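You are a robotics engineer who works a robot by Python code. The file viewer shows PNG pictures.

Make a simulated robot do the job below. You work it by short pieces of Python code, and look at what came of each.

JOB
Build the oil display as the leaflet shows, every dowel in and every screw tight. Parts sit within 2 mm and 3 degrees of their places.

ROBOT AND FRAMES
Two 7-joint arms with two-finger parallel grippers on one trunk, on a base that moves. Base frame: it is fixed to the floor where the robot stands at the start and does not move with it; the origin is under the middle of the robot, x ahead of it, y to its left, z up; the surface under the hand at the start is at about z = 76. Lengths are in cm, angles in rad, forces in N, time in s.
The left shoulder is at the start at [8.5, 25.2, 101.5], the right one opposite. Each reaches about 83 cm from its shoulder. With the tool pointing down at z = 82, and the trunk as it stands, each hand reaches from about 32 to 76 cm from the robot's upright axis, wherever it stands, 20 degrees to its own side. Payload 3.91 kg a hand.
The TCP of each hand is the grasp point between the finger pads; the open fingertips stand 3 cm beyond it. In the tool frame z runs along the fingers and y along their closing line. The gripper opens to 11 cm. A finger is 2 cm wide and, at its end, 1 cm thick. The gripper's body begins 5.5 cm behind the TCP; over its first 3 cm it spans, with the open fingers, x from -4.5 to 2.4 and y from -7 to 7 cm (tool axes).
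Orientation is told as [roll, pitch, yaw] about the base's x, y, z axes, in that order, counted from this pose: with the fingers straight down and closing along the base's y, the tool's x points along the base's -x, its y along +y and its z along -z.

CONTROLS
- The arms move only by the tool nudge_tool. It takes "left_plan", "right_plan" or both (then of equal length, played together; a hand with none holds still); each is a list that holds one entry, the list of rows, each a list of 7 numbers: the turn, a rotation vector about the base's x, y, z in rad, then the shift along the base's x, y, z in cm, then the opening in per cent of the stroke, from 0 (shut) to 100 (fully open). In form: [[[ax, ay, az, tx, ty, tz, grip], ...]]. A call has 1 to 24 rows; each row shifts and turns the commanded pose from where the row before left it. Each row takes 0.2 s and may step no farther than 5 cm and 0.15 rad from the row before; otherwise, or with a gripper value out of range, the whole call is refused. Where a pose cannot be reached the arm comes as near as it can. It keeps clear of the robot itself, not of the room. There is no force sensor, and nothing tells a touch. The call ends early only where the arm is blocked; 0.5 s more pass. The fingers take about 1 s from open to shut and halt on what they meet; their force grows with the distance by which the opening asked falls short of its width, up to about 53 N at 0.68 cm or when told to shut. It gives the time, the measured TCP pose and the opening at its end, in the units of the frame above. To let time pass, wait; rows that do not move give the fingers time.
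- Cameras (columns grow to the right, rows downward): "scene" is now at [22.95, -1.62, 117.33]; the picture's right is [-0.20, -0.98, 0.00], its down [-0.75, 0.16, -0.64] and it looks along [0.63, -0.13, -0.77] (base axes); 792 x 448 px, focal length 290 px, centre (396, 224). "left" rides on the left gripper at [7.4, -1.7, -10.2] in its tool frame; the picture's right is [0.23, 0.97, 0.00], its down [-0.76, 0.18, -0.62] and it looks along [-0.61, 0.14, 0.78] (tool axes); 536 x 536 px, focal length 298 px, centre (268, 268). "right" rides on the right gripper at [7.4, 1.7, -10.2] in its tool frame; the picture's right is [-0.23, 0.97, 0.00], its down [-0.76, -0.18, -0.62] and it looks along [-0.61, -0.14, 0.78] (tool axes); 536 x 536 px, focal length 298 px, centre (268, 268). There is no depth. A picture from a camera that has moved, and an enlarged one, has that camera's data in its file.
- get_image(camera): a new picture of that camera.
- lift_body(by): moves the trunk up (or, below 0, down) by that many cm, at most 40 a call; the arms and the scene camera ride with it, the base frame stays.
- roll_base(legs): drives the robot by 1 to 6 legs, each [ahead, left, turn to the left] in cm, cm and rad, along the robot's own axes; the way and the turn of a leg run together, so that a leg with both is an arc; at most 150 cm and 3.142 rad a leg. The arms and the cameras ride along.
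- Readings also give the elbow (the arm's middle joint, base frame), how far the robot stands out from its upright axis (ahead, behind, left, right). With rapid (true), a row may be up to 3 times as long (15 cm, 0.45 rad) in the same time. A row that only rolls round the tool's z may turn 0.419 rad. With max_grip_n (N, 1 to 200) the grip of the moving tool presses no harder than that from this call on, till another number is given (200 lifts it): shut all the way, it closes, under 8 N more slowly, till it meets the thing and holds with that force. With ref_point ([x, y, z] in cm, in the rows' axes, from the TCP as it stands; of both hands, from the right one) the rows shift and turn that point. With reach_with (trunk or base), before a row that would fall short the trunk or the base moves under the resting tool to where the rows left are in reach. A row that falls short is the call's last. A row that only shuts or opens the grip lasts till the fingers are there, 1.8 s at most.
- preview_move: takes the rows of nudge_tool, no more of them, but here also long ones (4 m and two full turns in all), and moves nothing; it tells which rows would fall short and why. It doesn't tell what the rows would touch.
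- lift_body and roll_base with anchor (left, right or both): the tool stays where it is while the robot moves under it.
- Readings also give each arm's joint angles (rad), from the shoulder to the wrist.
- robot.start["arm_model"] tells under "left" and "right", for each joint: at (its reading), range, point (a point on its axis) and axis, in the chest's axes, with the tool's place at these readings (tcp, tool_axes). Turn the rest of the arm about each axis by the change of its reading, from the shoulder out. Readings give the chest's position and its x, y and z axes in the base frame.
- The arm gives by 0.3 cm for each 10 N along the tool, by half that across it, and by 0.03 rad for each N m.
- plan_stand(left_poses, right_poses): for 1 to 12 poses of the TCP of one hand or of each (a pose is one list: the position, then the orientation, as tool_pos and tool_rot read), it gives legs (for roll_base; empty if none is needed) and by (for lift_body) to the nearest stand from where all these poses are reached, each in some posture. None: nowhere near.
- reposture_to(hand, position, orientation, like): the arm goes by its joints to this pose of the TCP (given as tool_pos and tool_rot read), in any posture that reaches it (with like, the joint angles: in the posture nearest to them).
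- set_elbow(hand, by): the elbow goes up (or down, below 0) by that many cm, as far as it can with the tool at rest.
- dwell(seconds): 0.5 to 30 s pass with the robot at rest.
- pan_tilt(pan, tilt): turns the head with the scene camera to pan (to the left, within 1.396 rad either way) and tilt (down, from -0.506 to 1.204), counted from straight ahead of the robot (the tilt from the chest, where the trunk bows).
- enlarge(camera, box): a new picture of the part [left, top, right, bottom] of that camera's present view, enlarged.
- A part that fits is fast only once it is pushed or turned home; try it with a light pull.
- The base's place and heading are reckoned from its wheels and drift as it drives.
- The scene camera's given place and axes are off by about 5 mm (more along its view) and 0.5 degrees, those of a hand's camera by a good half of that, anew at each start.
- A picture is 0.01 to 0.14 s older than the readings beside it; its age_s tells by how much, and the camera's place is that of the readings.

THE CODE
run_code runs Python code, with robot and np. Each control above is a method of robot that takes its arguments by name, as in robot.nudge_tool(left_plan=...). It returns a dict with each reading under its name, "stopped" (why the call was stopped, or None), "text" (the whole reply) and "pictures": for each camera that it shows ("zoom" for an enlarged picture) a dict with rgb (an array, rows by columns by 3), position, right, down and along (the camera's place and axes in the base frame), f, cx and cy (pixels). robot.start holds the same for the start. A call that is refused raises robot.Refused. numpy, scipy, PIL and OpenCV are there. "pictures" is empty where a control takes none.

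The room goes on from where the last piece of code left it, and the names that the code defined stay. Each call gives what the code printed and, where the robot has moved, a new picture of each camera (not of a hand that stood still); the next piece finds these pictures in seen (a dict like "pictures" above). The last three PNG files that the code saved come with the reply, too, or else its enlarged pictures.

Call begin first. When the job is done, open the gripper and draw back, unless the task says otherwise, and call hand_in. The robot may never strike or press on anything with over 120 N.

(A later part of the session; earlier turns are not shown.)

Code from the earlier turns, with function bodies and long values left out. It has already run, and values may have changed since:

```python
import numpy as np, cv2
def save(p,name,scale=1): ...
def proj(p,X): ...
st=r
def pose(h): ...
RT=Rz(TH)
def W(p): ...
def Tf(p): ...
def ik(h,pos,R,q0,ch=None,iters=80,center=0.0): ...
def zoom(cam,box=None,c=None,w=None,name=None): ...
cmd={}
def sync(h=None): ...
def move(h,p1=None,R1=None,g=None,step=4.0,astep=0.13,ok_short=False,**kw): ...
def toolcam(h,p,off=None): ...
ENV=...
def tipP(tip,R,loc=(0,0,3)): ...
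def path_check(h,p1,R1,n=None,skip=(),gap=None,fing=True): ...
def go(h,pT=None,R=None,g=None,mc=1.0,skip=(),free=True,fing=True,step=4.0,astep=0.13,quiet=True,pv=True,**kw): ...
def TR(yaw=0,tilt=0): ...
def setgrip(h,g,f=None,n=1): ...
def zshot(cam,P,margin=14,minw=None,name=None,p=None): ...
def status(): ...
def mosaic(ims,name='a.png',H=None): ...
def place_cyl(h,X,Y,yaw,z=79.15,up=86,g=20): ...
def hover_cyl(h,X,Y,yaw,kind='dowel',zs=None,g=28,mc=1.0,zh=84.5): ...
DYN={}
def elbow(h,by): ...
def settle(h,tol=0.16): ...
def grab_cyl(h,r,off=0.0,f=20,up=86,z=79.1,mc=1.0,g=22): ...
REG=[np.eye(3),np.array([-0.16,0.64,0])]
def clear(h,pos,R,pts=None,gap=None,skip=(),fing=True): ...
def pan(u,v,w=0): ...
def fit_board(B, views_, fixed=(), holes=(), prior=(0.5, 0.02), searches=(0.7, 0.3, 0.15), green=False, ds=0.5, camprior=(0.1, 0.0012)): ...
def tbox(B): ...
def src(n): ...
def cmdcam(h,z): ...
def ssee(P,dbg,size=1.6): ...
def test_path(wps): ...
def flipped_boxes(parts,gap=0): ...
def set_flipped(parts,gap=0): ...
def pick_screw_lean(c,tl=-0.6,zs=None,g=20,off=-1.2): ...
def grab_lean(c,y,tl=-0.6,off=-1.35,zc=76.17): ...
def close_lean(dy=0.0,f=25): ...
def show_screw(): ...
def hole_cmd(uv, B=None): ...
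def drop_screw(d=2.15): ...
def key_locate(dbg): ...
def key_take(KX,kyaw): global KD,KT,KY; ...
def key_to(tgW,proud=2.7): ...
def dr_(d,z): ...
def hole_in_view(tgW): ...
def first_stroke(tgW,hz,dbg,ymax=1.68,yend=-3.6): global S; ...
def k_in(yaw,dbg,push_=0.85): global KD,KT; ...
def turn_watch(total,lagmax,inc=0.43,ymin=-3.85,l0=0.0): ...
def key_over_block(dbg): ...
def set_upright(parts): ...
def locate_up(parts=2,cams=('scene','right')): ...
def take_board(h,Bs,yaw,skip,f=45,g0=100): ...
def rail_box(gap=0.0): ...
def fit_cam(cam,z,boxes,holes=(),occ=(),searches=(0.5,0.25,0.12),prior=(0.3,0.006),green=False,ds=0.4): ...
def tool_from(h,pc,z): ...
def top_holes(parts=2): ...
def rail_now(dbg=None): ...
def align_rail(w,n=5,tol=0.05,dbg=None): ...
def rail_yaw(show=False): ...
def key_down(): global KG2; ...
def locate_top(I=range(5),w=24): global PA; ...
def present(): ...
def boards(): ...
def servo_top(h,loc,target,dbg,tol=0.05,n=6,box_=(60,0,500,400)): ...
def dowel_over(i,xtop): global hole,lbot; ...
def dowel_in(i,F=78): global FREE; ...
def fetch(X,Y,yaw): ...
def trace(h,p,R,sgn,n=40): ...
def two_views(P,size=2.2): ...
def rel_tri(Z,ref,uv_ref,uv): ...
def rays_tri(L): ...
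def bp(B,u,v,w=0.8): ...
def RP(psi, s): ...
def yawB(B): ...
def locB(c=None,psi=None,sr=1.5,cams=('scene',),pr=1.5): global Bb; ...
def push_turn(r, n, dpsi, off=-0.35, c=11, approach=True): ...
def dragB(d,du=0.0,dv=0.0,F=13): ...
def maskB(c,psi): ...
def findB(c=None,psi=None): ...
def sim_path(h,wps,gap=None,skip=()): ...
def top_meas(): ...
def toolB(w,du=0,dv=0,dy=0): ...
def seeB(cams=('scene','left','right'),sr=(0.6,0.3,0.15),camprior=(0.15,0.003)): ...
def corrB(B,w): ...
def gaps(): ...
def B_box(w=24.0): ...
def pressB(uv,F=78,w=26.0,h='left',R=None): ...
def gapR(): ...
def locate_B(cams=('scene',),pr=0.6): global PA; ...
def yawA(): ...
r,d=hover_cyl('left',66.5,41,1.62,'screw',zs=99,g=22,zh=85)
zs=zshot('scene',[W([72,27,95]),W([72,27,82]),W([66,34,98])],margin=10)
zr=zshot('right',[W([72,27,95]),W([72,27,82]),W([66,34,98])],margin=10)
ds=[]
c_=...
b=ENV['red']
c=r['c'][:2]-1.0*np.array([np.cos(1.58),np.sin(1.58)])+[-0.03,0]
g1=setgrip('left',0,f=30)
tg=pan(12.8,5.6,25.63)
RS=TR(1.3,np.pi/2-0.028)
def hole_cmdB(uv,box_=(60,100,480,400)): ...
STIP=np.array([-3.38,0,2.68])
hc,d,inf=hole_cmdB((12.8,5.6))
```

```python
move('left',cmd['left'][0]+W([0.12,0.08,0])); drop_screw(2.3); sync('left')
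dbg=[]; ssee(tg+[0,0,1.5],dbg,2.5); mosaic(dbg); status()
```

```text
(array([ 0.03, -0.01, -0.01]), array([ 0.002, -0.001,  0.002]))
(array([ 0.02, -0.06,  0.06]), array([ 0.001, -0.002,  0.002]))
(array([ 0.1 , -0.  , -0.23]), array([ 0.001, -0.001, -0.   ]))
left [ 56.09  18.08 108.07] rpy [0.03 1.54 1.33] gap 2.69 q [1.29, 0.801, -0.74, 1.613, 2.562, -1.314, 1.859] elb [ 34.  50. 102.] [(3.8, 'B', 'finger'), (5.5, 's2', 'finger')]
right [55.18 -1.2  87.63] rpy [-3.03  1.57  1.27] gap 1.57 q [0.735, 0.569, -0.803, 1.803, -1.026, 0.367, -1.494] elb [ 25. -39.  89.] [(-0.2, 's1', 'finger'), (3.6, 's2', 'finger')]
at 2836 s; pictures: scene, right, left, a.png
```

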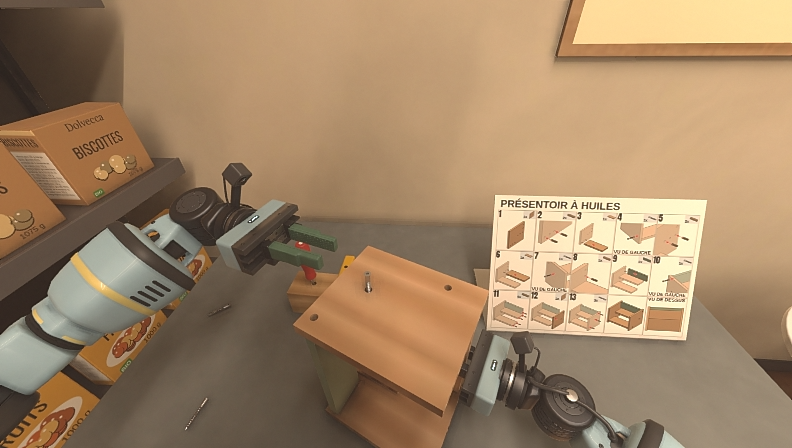

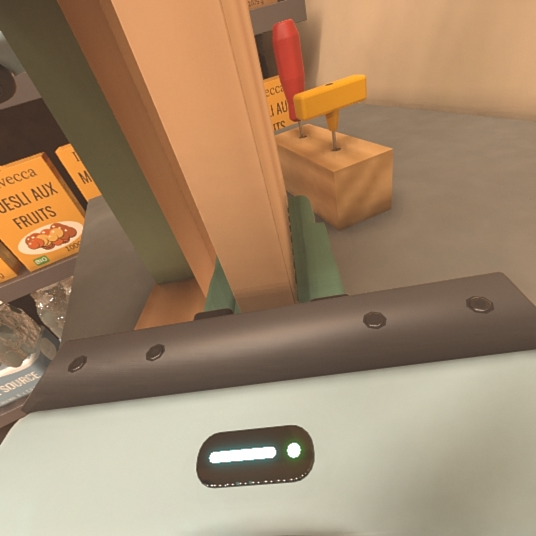

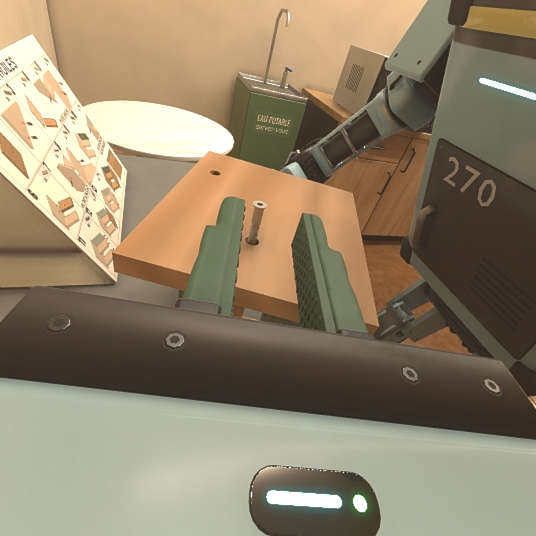

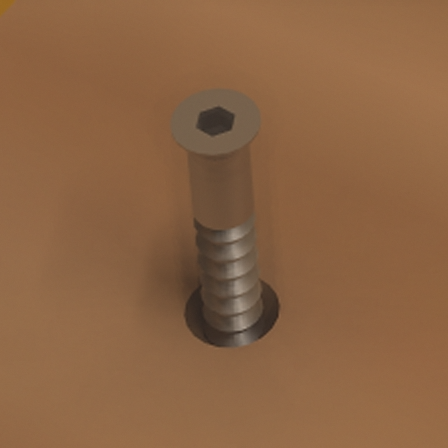

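```python
DYN['sc1']=tbox((pan(12.8,5.6,27.1),RT,np.array([.5,.5,1.45])))
go('left',(57,28,110),TR(1.4,1.2)); go('left',(60,42,102),TR(1.8,0.4),g=22); status()
q0=np.array(st['left_joint angles'])
for X,Y in [(66.9,50.6),(60,52),(56,50),(52,46),(45,41.8)]:
    row=[]
    for y in (1.6,2.0,2.3,2.6,2.9,3.2):
        R=TR(y,-0.6); p=tipP(W([X-1.35*np.cos(y),Y-1.35*np.sin(y),76.17]),R,(1,0,3)); q,e,m,pts=ik('left',p,R,q0,center=0.3); c=clear('left',p,R,pts,gap=2.2)[0]
        row.append((y,round(e,1),round(m,2),c[:2]))
    print(X,Y,row)
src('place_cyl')
```

```text
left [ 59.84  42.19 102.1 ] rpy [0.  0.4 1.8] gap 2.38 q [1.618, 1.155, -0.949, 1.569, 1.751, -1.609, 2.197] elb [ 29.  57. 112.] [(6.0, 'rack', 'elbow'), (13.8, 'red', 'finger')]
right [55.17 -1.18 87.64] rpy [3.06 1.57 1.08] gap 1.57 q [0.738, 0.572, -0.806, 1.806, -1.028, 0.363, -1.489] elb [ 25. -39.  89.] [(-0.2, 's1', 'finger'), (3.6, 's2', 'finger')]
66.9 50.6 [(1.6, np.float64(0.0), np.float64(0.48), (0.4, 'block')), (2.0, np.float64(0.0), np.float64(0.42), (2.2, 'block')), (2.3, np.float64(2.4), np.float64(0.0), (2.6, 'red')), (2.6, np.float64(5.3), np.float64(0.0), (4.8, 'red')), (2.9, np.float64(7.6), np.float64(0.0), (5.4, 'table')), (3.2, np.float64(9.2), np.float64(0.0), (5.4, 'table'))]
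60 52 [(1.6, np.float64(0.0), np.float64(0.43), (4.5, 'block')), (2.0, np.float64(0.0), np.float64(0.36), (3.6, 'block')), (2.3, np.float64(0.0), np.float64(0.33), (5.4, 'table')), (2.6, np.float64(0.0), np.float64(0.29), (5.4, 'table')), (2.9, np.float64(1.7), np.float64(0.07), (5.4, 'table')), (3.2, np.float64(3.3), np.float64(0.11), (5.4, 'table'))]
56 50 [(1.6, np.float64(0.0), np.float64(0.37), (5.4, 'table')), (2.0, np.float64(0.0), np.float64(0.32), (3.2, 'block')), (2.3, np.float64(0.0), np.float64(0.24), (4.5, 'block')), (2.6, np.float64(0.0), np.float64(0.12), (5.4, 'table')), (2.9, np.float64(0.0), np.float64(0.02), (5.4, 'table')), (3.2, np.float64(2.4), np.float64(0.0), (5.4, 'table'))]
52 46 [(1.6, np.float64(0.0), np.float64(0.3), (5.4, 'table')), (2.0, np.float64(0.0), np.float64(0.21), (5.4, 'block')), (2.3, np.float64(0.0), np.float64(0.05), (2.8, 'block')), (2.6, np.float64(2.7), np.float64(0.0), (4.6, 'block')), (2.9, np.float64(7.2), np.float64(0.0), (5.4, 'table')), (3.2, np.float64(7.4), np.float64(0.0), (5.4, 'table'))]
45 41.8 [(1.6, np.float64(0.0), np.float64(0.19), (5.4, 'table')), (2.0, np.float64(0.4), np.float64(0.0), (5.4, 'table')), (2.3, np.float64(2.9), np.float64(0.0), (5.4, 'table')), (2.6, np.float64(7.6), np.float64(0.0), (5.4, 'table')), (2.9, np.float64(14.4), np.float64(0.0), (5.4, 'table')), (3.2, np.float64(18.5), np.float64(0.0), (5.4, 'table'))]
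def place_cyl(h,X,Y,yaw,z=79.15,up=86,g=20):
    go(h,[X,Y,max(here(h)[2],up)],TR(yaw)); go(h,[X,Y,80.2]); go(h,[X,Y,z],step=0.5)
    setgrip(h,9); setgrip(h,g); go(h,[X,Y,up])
at 2842 s; pictures: scene, right, left
```

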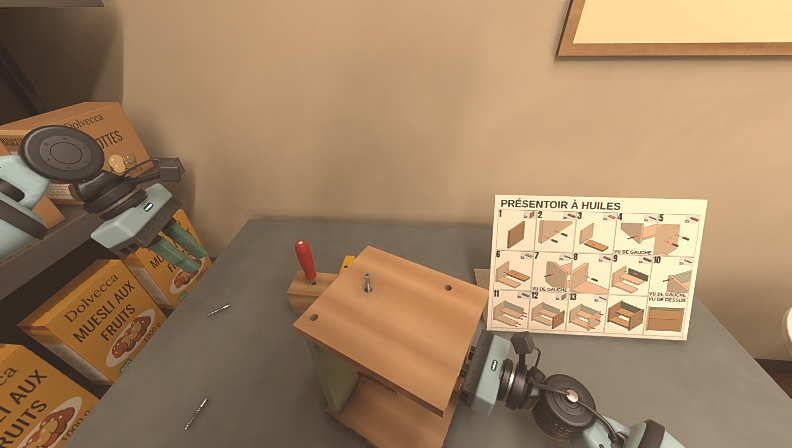

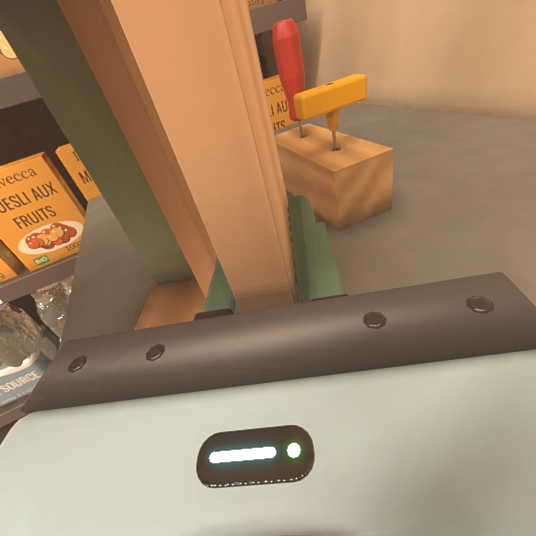

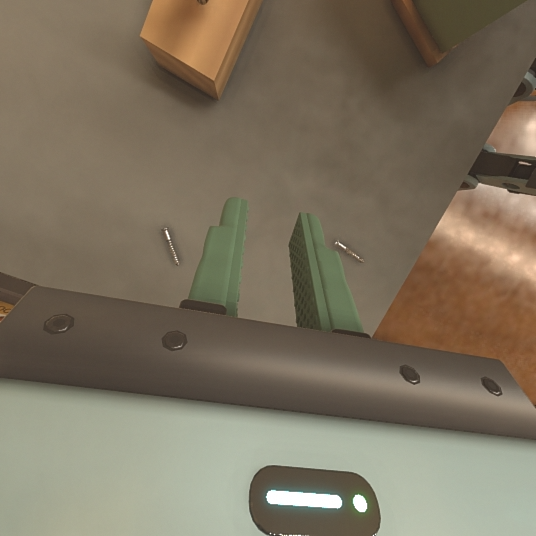

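```python
r,d=hover_cyl('left',66.9,50.6,2.27,'screw',zs=92,g=22,zh=85); status()
grab_cyl('left',r,off=-1.0,f=20,z=79.1,g=20,up=83)
place_cyl('left',60.5,52.5,2.35,z=79.15,up=85)
r,d2=hover_cyl('left',59.8,53.2,2.35,'screw',zs=85,g=20,zh=85); mosaic([d,d2]); status()
```

```text
{'c': array([66.74, 51.2 , 76.4 ]), 'ang': np.float64(2.3), 'score': np.float64(0.35), 'yaw': np.float64(2.3)}
left [66.93 50.75 85.1 ] rpy [-0.   -0.    2.27] gap 2.38 q [1.567, 0.85, -1.15, 0.984, 1.288, -1.494, 2.353] elb [ 36.  50. 107.] [(12.4, 'rack', 'elbow'), (13.1, 'red', 'cam')]
right [55.19 -1.19 87.62] rpy [-3.13  1.57  1.17] gap 1.57 q [0.733, 0.567, -0.801, 1.801, -1.025, 0.37, -1.497] elb [ 25. -39.  89.] [(-0.2, 's1', 'finger'), (3.6, 's2', 'finger')]
gap 0.6 0.6
{'c': array([60.08, 53.5 , 76.4 ]), 'ang': np.float64(2.38), 'score': np.float64(0.35), 'yaw': np.float64(2.38)}
left [59.85 53.31 84.95] rpy [0.   0.   2.35] gap 2.17 q [1.456, 1.115, -1.152, 1.333, 1.367, -1.443, 2.529] elb [ 29.  56. 108.] [(6.9, 'rack', 'elbow'), (14.4, 'table', 'body')]
right [55.17 -1.19 87.62] rpy [2.98 1.57 1.  ] gap 1.57 q [0.735, 0.569, -0.803, 1.803, -1.026, 0.368, -1.496] elb [ 25. -39.  89.] [(-0.2, 's1', 'finger'), (3.6, 's2', 'finger')]
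at 2858 s; pictures: scene, right, left, a.png
```

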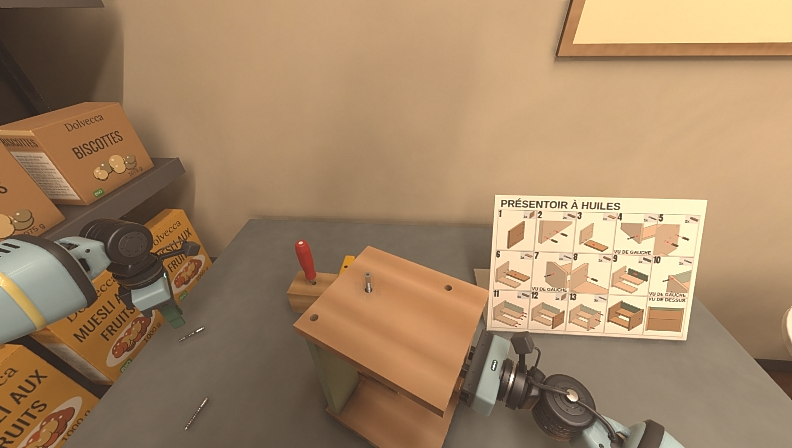

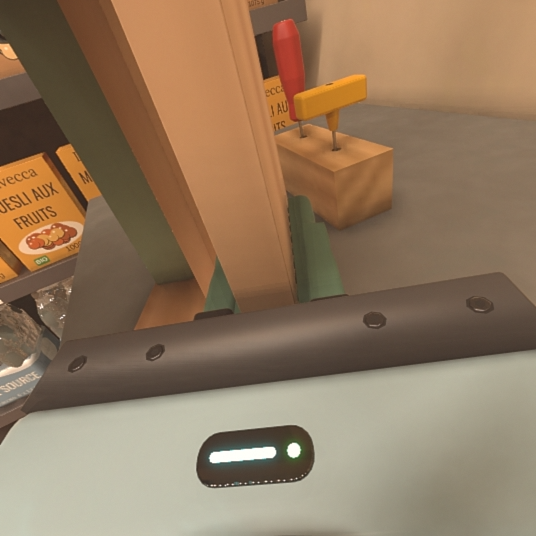

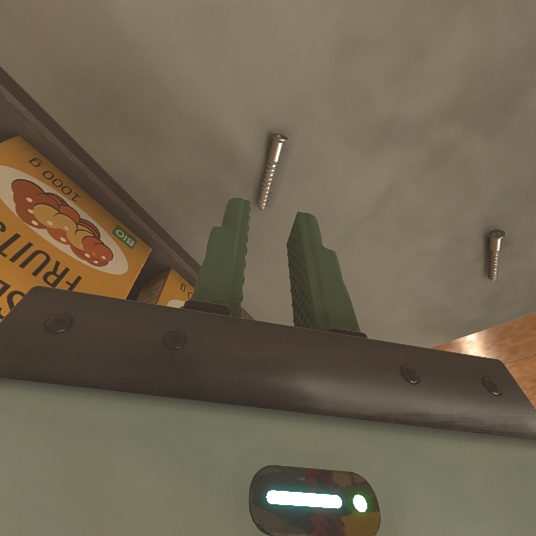

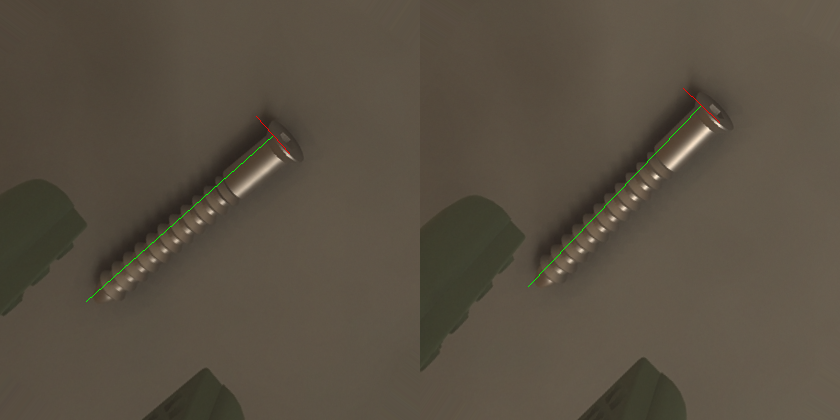

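```python
cS=np.array([60.03,53.28]); go('left',(61,52,86),TR(2.37,-0.3)); cp_,R,loc=grab_lean(cS,2.37); status()
zl=zoom('left',[200,130,350,280]); tc=toolcam('left',zl); d=zl['rgb'].copy(); p,R_=pose('left')
ax=np.array([np.cos(2.37),np.sin(2.37),0])
for s_ in(-2.5,-1.35,2.5): cv2.drawMarker(d,tuple(int(k) for k in proj(tc,R_.T@(W(np.r_[cS,76.45]+s_*ax)-p))),(0,255,0),cv2.MARKER_CROSS,10)
dbg=[d]; ssee(W(np.r_[cS,77]),dbg,4); mosaic(dbg)
```

```text
((9.4, 'table', 'cam', np.float64(1.0)), np.float64(0.0), np.float64(0.17), array([ 1.61,  0.71, -1.39,  0.89,  1.05, -1.84,  2.54]))
left [61.61 51.97 80.32] rpy [ 0.   -0.6   2.37] gap 2.17 q [1.571, 0.663, -1.375, 0.799, 1.03, -1.778, 2.515] elb [ 40.  45. 105.] [(6.5, 'table', 'cam'), (9.0, 'block', 'cam')]
right [55.19 -1.19 87.61] rpy [-3.14  1.56  1.17] gap 1.57 q [0.735, 0.569, -0.803, 1.803, -1.026, 0.368, -1.496] elb [ 25. -39.  89.] [(-0.2, 's1', 'finger'), (3.6, 's2', 'finger')]
at 2862 s; pictures: scene, right, left, a.png
```

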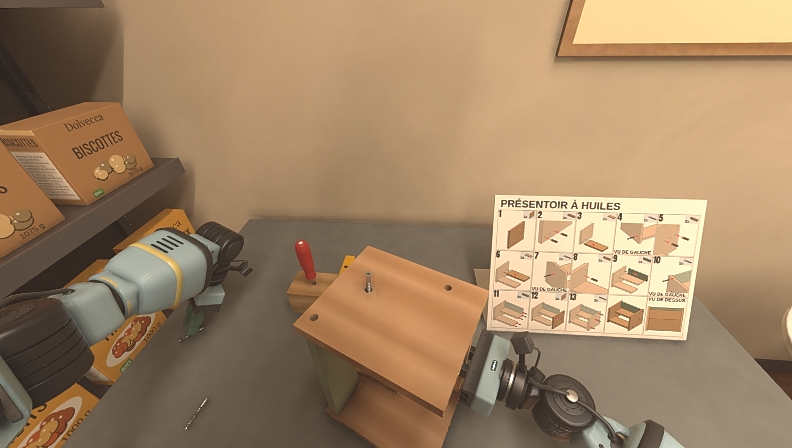

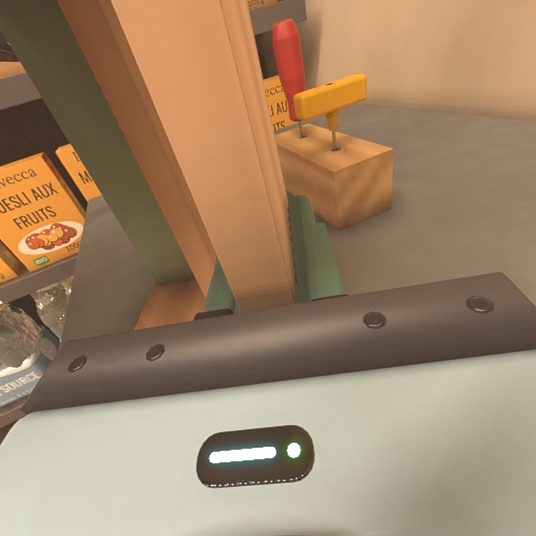

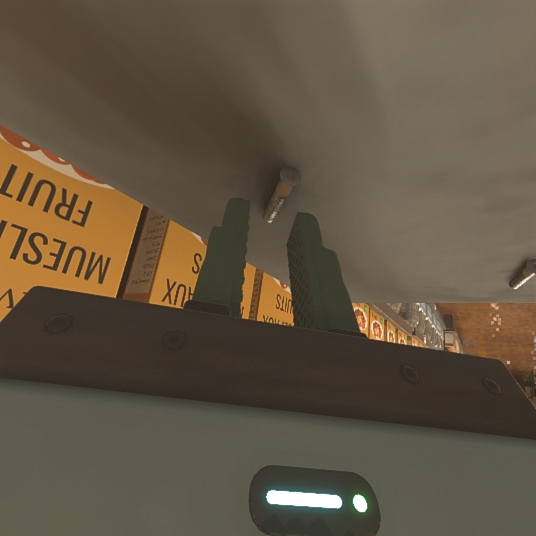

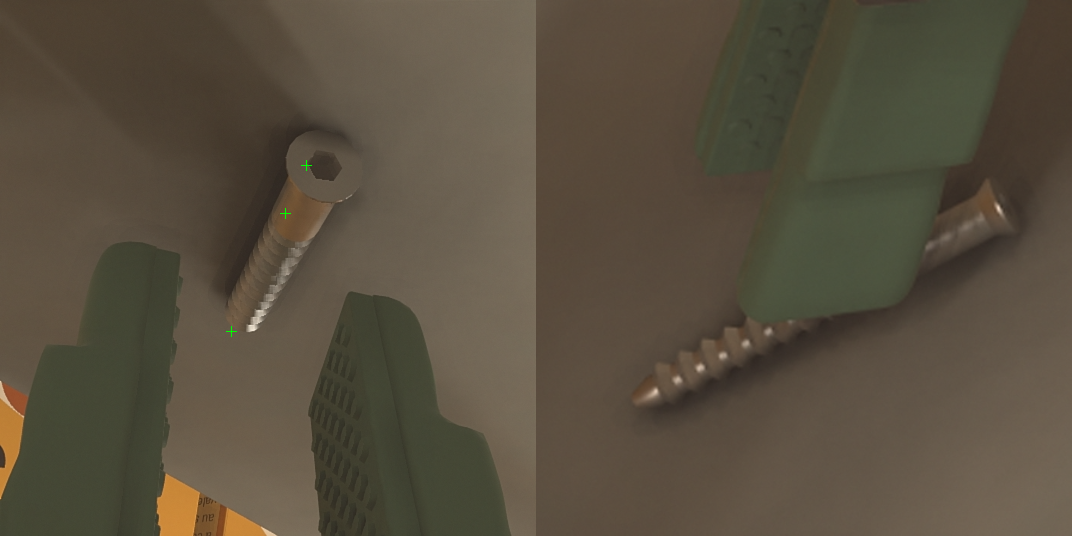

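```python
close_lean(dy=0.2); sync('left')
SD=np.array([-np.cos(.647),0,np.sin(.647)]); SHD=np.array([1.84,.03,1.9]); STIP=SHD+5*SD
go('left',(60,48,90),TR(2.0,-0.1)); go('left',(58,38,102),TR(1.7,0.5)); RS=TR(1.57,np.pi/2-0.647)
tg=pan(3.2,0,25.63)
go('left',(56,22,114),RS); go('left',Tf(tipP(tg+[0,0,4],RS,STIP)),RS,quiet=False); settle('left'); status(); o=show_screw()
```

```text
(array([ 0.02, -0.11,  0.01]), array([-0.002,  0.   ,  0.001])) [60.875 52.148 76.128]
gap 0.61 0.58
((4.2, 'sc1', 'finger', np.float64(0.57)), np.float64(0.0), np.float64(0.19), array([ 1.75,  0.54, -1.05,  1.87,  1.76, -1.12,  2.81]))
left [ 54.91   1.37 111.91] rpy [0.   0.93 1.57] gap 0.58 q [1.777, 0.552, -1.068, 1.869, 1.782, -1.108, 2.815] elb [ 43.  42. 111.] [(5.6, 'sc1', 'body'), (6.1, 'B', 'finger')]
right [55.18 -1.2  87.61] rpy [3.06 1.56 1.08] gap 1.57 q [0.731, 0.567, -0.799, 1.803, -1.025, 0.37, -1.499] elb [ 25. -39.  89.] [(-0.2, 's1', 'finger'), (3.6, 's2', 'finger')]
at 2874 s; pictures: scene, right, left, a.png
```

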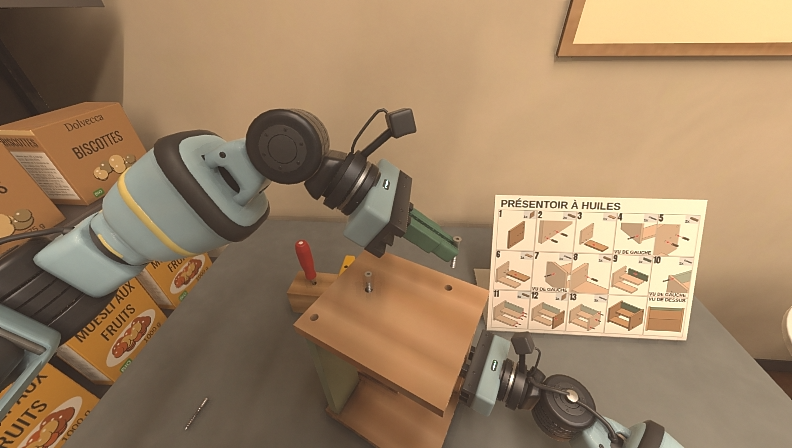

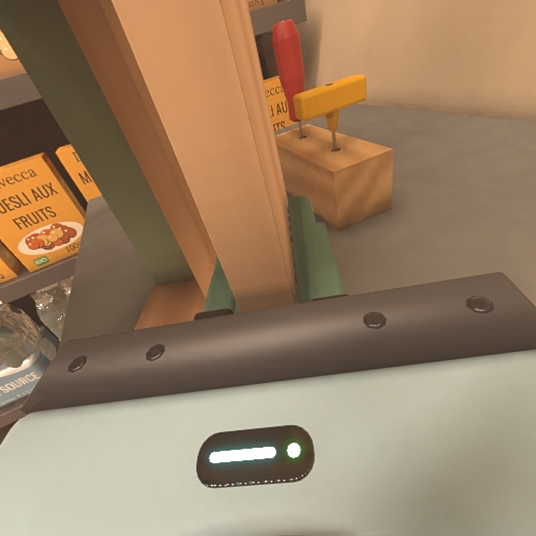

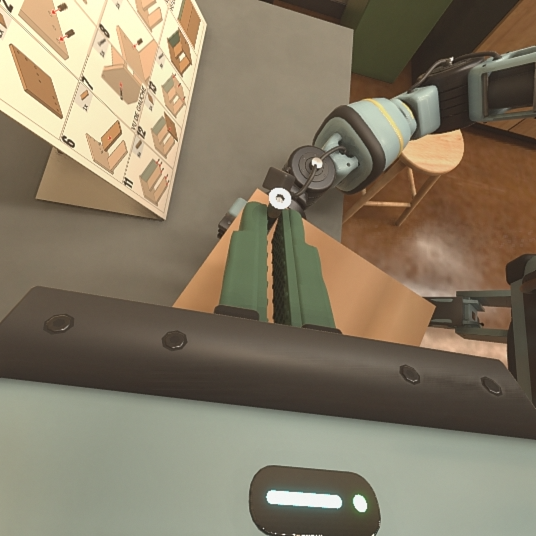

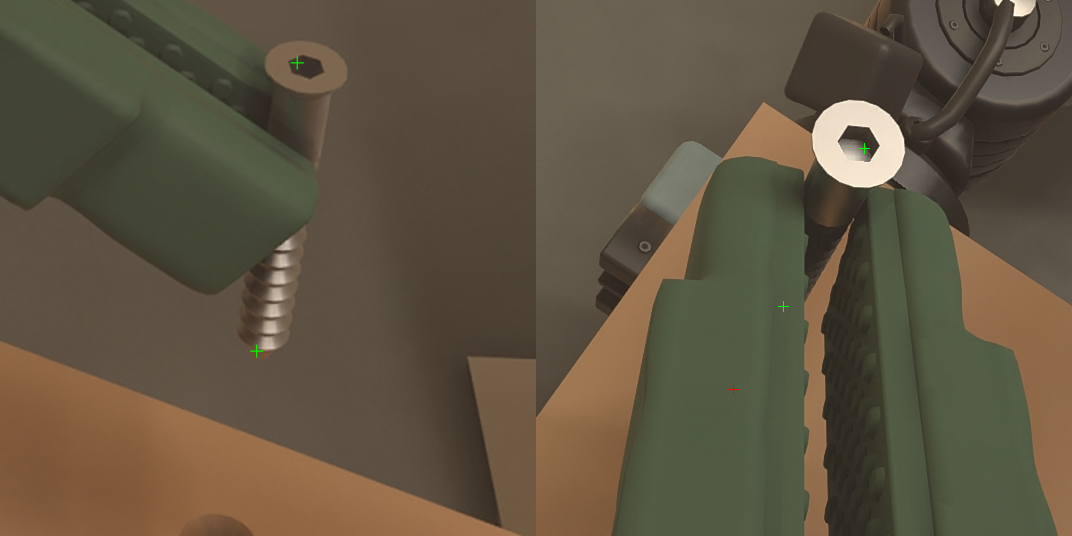

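```python
go('left',Tf(tipP(tg+[0,0,0.6],RS,STIP)),RS,step=1.2,quiet=False); settle('left')
hc,d,inf=hole_cmdB((3.2,0),(60,60,480,400)); print(Tf(hc-tg).round(2),inf['n'],inf['sd'][:3]); dbg=[d]; ssee(pan(12.8,5.6,29),dbg,4); mosaic(dbg,'b.png'); o=show_screw()
for dz in (1.6,2.1): print(dz,clear('left',cmd['left'][0]-[0,0,dz],RS,gap=0.6)[:2], RS.T@(pan(12.8,5.6,28.5)-(cmd['left'][0]-[0,0,dz])))
```

```text
((2.2, 'sc1', 'body', np.float64(1.0)), np.float64(0.0), np.float64(0.22), array([ 1.71,  0.57, -1.1 ,  1.88,  1.74, -1.07,  2.78]))
[ 0.28  0.02 -0.07] [(0, 0, 53)] [0.015 0.022 0.032]
1.6 [(0.9, 'sc1', 'body'), (1.1, 'B', 'finger')] [-5.721  1.372 -6.213]
2.1 [(0.6, 'B', 'finger'), (0.8, 'sc1', 'body')] [-5.322  1.372 -6.515]
at 2876 s; pictures: scene, right, left, b.png, a.png
```

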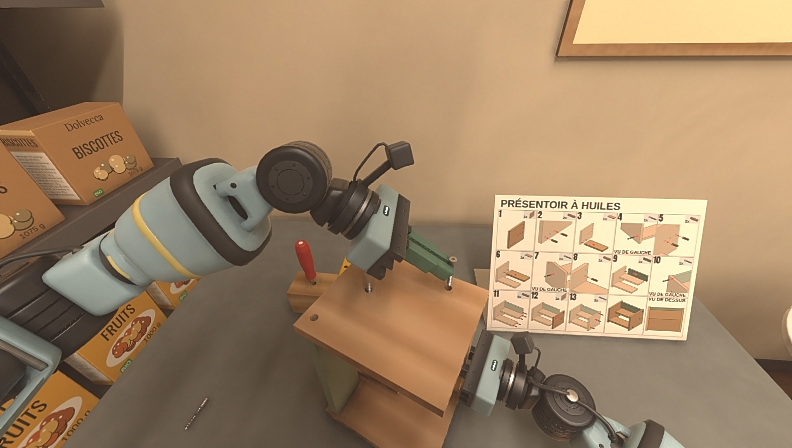

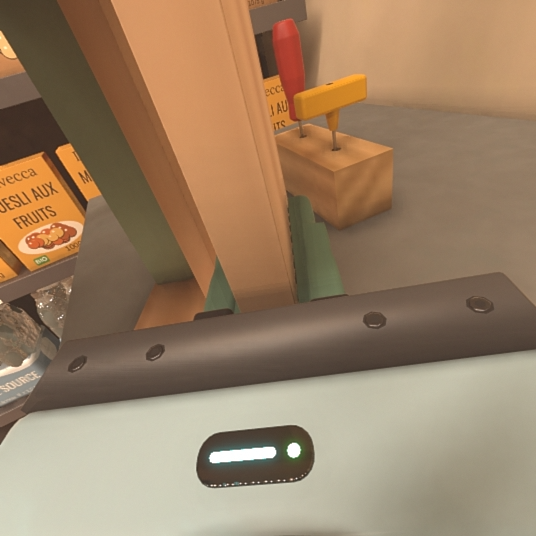

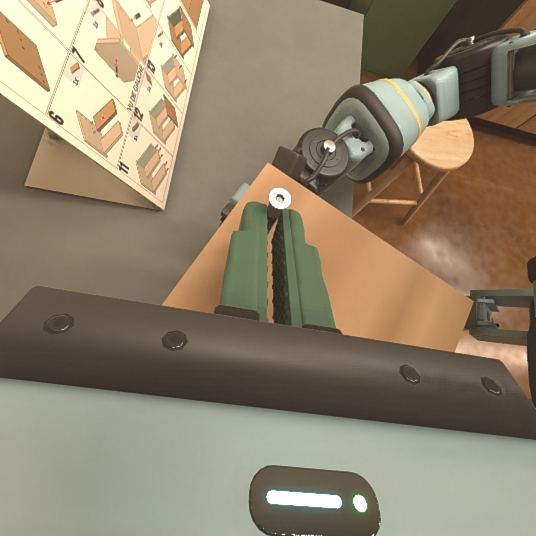

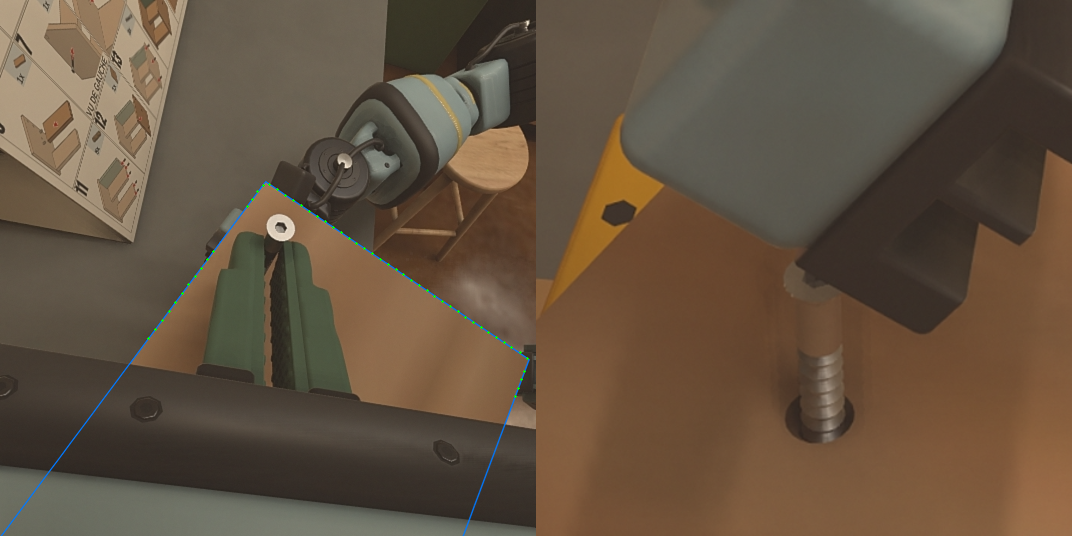

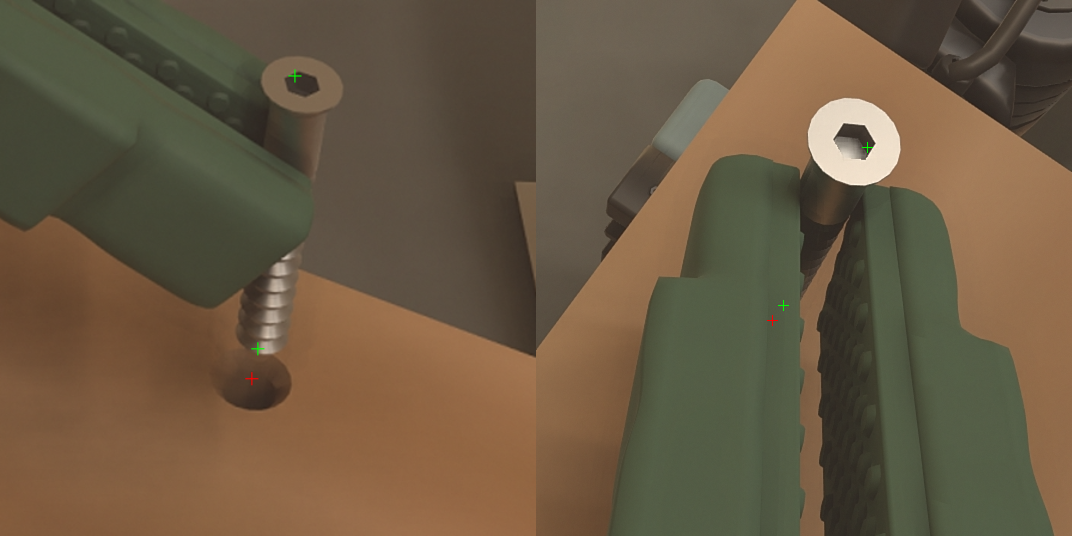

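```python
move('left',cmd['left'][0]+W([0.22,0.02,0])); drop_screw(1.85); sync('left')
dbg=[]; ssee(tg+[0,0,1.5],dbg,2.5); DYN['sc2']=tbox((pan(3.2,0,27.1),RT,np.array([.5,.5,1.45])))
go('left',(55,14,115),RS); go('left',(54,30,110),TR(1.7,0.7)); ssee(pan(12.8,5.6,27),dbg,2.5); mosaic(dbg); status()
for y0 in (3.06,3.06-2*np.pi):
    print(y0); q=np.array(st['left_joint angles'])
    for p,y,t in [((50,40,98),1.7,0.2),((47,41,88),1.7,0)]+[((46,41.5,86),y_,0) for y_ in np.linspace(1.7,y0,6)[1:]]+[((46,41.7,79.1),y0,0)]:
        q,e,m,pts=ik('left',W(p),TR(y,t),q); print(p,round(y,2),q.round(2),round(e,2),round(m,2),Tf(pts[3]).round(0))
```

```text
(array([ 0.14, -0.02, -0.03]), array([-0.002,  0.002,  0.005]))
(array([-0.01,  0.  ,  0.06]), array([-0.002,  0.002,  0.005]))
(array([ 0.13, -0.05, -0.06]), array([-0.002,  0.002,  0.005]))
left [ 54.26  29.98 109.73] rpy [0.  0.7 1.7] gap 2.68 q [1.635, 1.189, -0.881, 1.892, 2.037, -1.433, 2.414] elb [ 28.  57. 113.] [(5.5, 'rack', 'elbow'), (11.1, 'B', 'finger')]
right [55.18 -1.21 87.62] rpy [3.13 1.56 1.16] gap 1.57 q [0.728, 0.564, -0.799, 1.796, -1.023, 0.375, -1.504] elb [ 25. -39.  89.] [(-0.2, 's1', 'finger'), (3.6, 's2', 'finger')]
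3.06
(50, 40, 98) 1.7 [ 1.53  1.36 -1.04  2.01  1.67 -1.54  2.33] 0.0 0.47 [ 23.  59. 113.]
(47, 41, 88) 1.7 [ 1.37  1.36 -1.19  2.1   1.35 -1.44  2.43] 0.0 0.41 [ 22.  59. 112.]
(46, 41.5, 86) 1.97 [ 1.33  1.38 -1.21  2.11  1.32 -1.38  2.7 ] 0.0 0.3 [ 22.  59. 112.]
(46, 41.5, 86) 2.24 [ 1.32  1.38 -1.2   2.11  1.32 -1.38  2.97] 0.0 0.03 [ 22.  59. 112.]
(46, 41.5, 86) 2.52 [ 0.68  1.21 -0.42  2.11  1.19 -1.63  3.  ] 4.79 0.0 [ 20.  58. 104.]
(46, 41.5, 86) 2.79 [ 0.52  0.67  0.07  2.11  0.79 -2.01  3.  ] 4.67 0.0 [19. 48. 91.]
(46, 41.5, 86) 3.06 [ 0.57  0.45  0.19  2.13  0.53 -2.01  3.  ] 9.7 0.0 [21. 42. 87.]
(46, 41.7, 79.1) 3.06 [ 0.46  0.37  0.21  2.    0.41 -2.01  3.  ] 2.32 0.0 [18. 40. 86.]
-3.223185307179586
(50, 40, 98) 1.7 [ 1.53  1.36 -1.04  2.01  1.67 -1.54  2.33] 0.0 0.47 [ 23.  59. 113.]
(47, 41, 88) 1.7 [ 1.37  1.36 -1.19  2.1   1.35 -1.44  2.43] 0.0 0.41 [ 22.  59. 112.]
(46, 41.5, 86) 0.72 [ 1.35  1.38 -1.24  2.11  1.32 -1.37  1.44] 0.0 0.41 [ 22.  59. 112.]
(46, 41.5, 86) -0.27 [ 1.38  1.38 -1.27  2.11  1.32 -1.37  0.46] 0.0 0.41 [ 22.  59. 112.]
(46, 41.5, 86) -1.25 [ 1.4   1.39 -1.29  2.11  1.32 -1.37 -0.52] 0.0 0.41 [ 22.  59. 112.]
(46, 41.5, 86) -2.24 [ 1.42  1.39 -1.31  2.11  1.32 -1.36 -1.51] 0.0 0.41 [ 22.  59. 112.]
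(46, 41.5, 86) -3.22 [ 1.44  1.39 -1.34  2.11  1.33 -1.36 -2.49] 0.0 0.41 [ 22.  59. 112.]
(46, 41.7, 79.1) -3.22 [ 1.34  1.32 -1.42  2.    1.21 -1.21 -2.49] 0.0 0.51 [ 23.  59. 110.]
at 2887 s; pictures: scene, right, left, a.png
```

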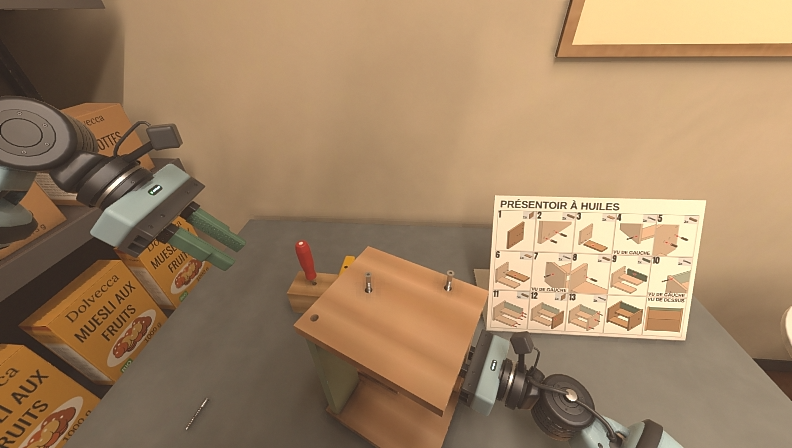

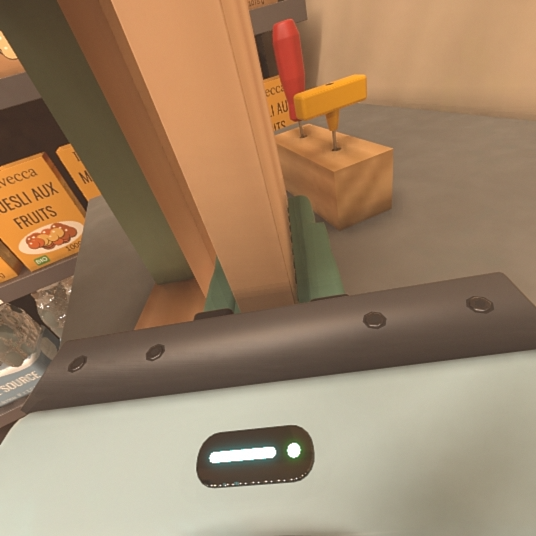

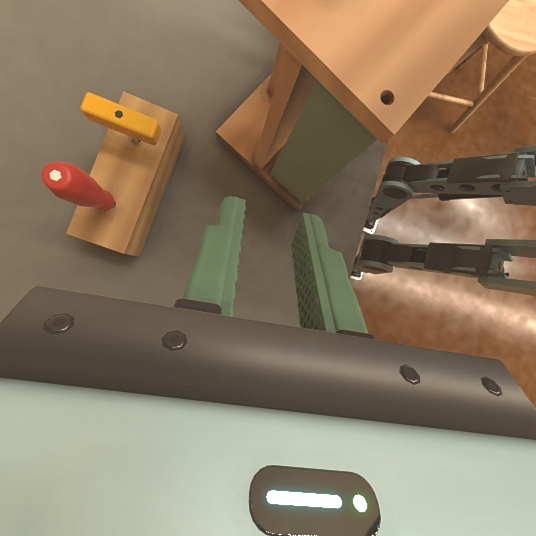

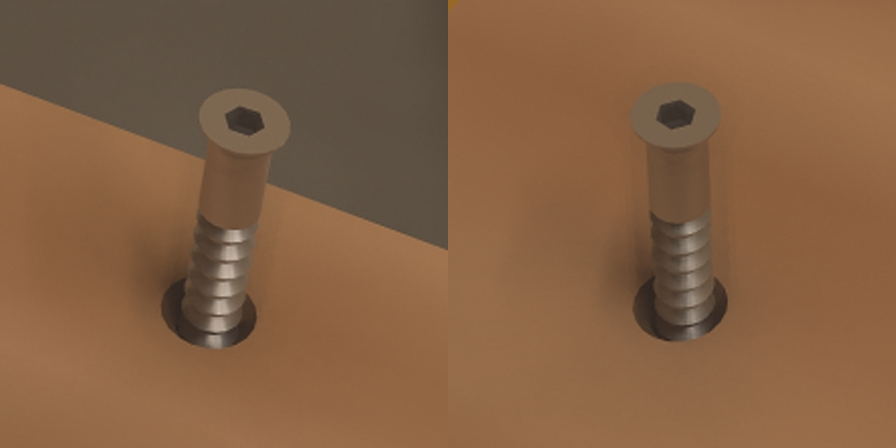

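```python
elbow('left',5); go('left',(55,37,98),TR(1.6,0.2),g=22); go('left',(53,38,90),TR(1.2,0)); status()
def spin_to(y0,y1):
    for y in np.linspace(y0,y1,int(abs(y1-y0)/1.5)+2)[1:]: go('left',None,TR(y),mc=1.0)
spin_to(1.2,-3.22); status()
w=path_check('left',W([46,41.7,85]),TR(-3.22)); print(w)
r,d=hover_cyl('left',45.3,41.6,-3.22,'screw',zs=87,g=22,zh=85,mc=2.5); mosaic([d]); status()
```

```text
elbow [ 27.   58.  117.7] (array([ 0.16, -0.03, -0.18]), array([ 0.001, -0.004,  0.001]))
left [53.08 37.97 90.03] rpy [ 0.   -0.01  1.2 ] gap 2.38 q [1.894, 1.178, -1.677, 1.937, 1.457, -1.403, 1.965] elb [ 29.  57. 115.] [(5.9, 'rack', 'elbow'), (9.5, 'B', 'cam')]
right [55.19 -1.18 87.63] rpy [3.09 1.57 1.11] gap 1.57 q [0.724, 0.56, -0.792, 1.796, -1.037, 0.377, -1.494] elb [ 25. -39.  89.] [(-0.2, 's1', 'finger'), (3.6, 's2', 'finger')]
left [53.01 38.04 90.02] rpy [0.   0.   3.06] gap 2.38 q [1.957, 1.178, -1.759, 1.936, 1.482, -1.368, -2.457] elb [ 29.  57. 115.] [(5.9, 'rack', 'elbow'), (11.4, 'red', 'cam')]
right [55.17 -1.18 87.62] rpy [2.99 1.57 1.01] gap 1.57 q [0.721, 0.559, -0.791, 1.792, -1.033, 0.382, -1.499] elb [ 25. -39.  89.] [(-0.2, 's1', 'finger'), (3.6, 's2', 'finger')]
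((3.3, 'rack', 'elbow', np.float64(1.0)), np.float64(0.0), np.float64(0.42), array([ 1.86,  1.38, -1.84,  2.09,  1.34, -1.24, -2.47]))
{'c': array([44.89, 42.02, 76.4 ]), 'ang': np.float64(3.01), 'score': np.float64(0.35), 'yaw': np.float64(-3.28)}
left [45.37 41.36 84.84] rpy [0.   0.   3.06] gap 2.38 q [1.826, 1.393, -1.808, 2.112, 1.335, -1.246, -2.459] elb [ 22.  59. 114.] [(3.2, 'rack', 'elbow'), (14.3, 'table', 'body')]
right [55.18 -1.18 87.62] rpy [-3.12  1.56  1.19] gap 1.57 q [0.719, 0.559, -0.789, 1.791, -1.033, 0.382, -1.499] elb [ 25. -39.  89.] [(-0.2, 's1', 'finger'), (3.6, 's2', 'finger')]
at 2902 s; pictures: scene, right, left, a.png
```

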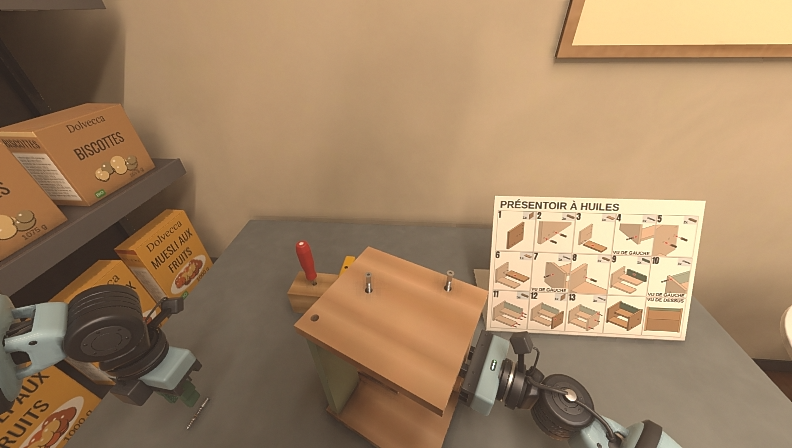

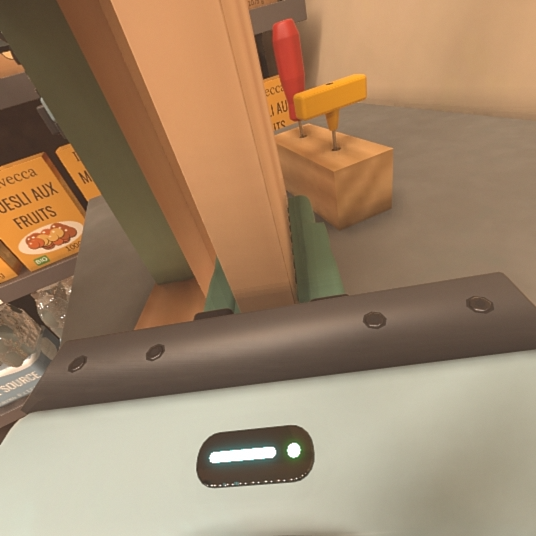

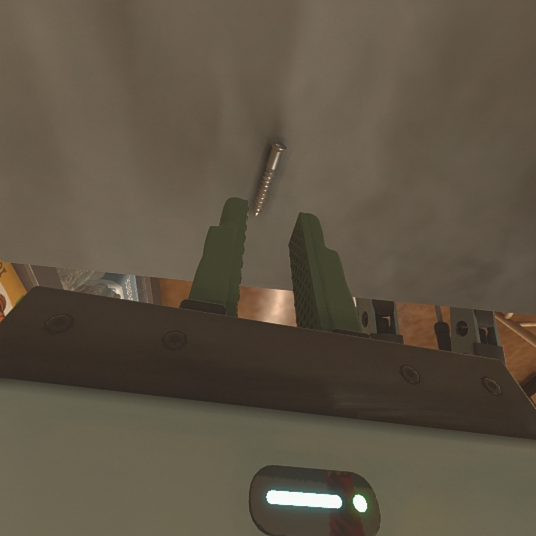

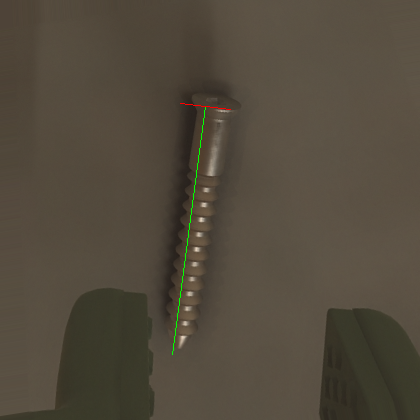

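```python
r['c']=r['c']+[0.07,-0.18,0]; r['yaw']=-3.27
grab_cyl('left',r,off=-1.0,f=30,z=79.1,g=20,up=84)
go('left',(53,38,90),mc=2); spin_to(-3.27,1.3); elbow('left',-6); status()
SHD=np.array([1.5,0,2.54]); STIP=np.array([-3.5,0,2.68]); tg=pan(16.4,12.7,25.63); RS=TR(1.45,np.pi/2-0.028)
go('left',(55,36,103),TR(1.45,0.6)); go('left',(53,30,109),TR(1.45,1.25)); go('left',Tf(tipP(tg+[0,0,3],RS,STIP)),RS,quiet=False); status()
go('left',Tf(tipP(tg+[0,0,0.7],RS,STIP)),RS,step=1.2); settle('left')
hc,d,inf=hole_cmdB((16.4,12.7)); print(Tf(hc-tg).round(2),inf['n'],inf['sd'][:3]); save(d,'b.png'); o=show_screw()
```

```text
gap 0.57 0.57
elbow [ 28.3  56.2 109.2] (array([ 0.07,  0.03, -0.01]), array([ 0.001,  0.001, -0.005]))
left [53.07 38.   89.95] rpy [ 0.  -0.   1.3] gap 0.57 q [1.45, 1.152, -1.126, 1.943, 1.351, -1.593, 2.035] elb [ 28.  56. 109.] [(6.2, 'rack', 'elbow'), (9.8, 'B', 'cam')]
right [55.18 -1.2  87.62] rpy [-3.08  1.57  1.22] gap 1.57 q [0.73, 0.565, -0.796, 1.801, -1.04, 0.374, -1.485] elb [ 25. -39.  89.] [(-0.2, 's1', 'finger'), (3.6, 's2', 'finger')]
((5.2, 'B', 'finger', np.float64(0.8)), np.float64(0.0), np.float64(0.19), array([ 1.15,  1.09, -0.73,  2.02,  2.67, -0.97,  1.84]))
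left [ 48.73  18.69 109.92] rpy [-0.17  1.54  1.28] gap 0.57 q [1.098, 1.066, -0.654, 2.026, 2.627, -0.99, 1.876] elb [ 27.  55. 104.] [(5.6, 'B', 'finger'), (6.9, 'sc1', 'finger')]
right [55.18 -1.18 87.62] rpy [2.84 1.57 0.87] gap 1.57 q [0.728, 0.564, -0.796, 1.798, -1.038, 0.375, -1.489] elb [ 25. -39.  89.] [(-0.2, 's1', 'finger'), (3.6, 's2', 'finger')]
[ 0.2   0.11 -0.07] [(0, 0, 90)] [0.017 0.027 0.019]
at 2927 s; pictures: scene, right, left, b.png, a.png
```

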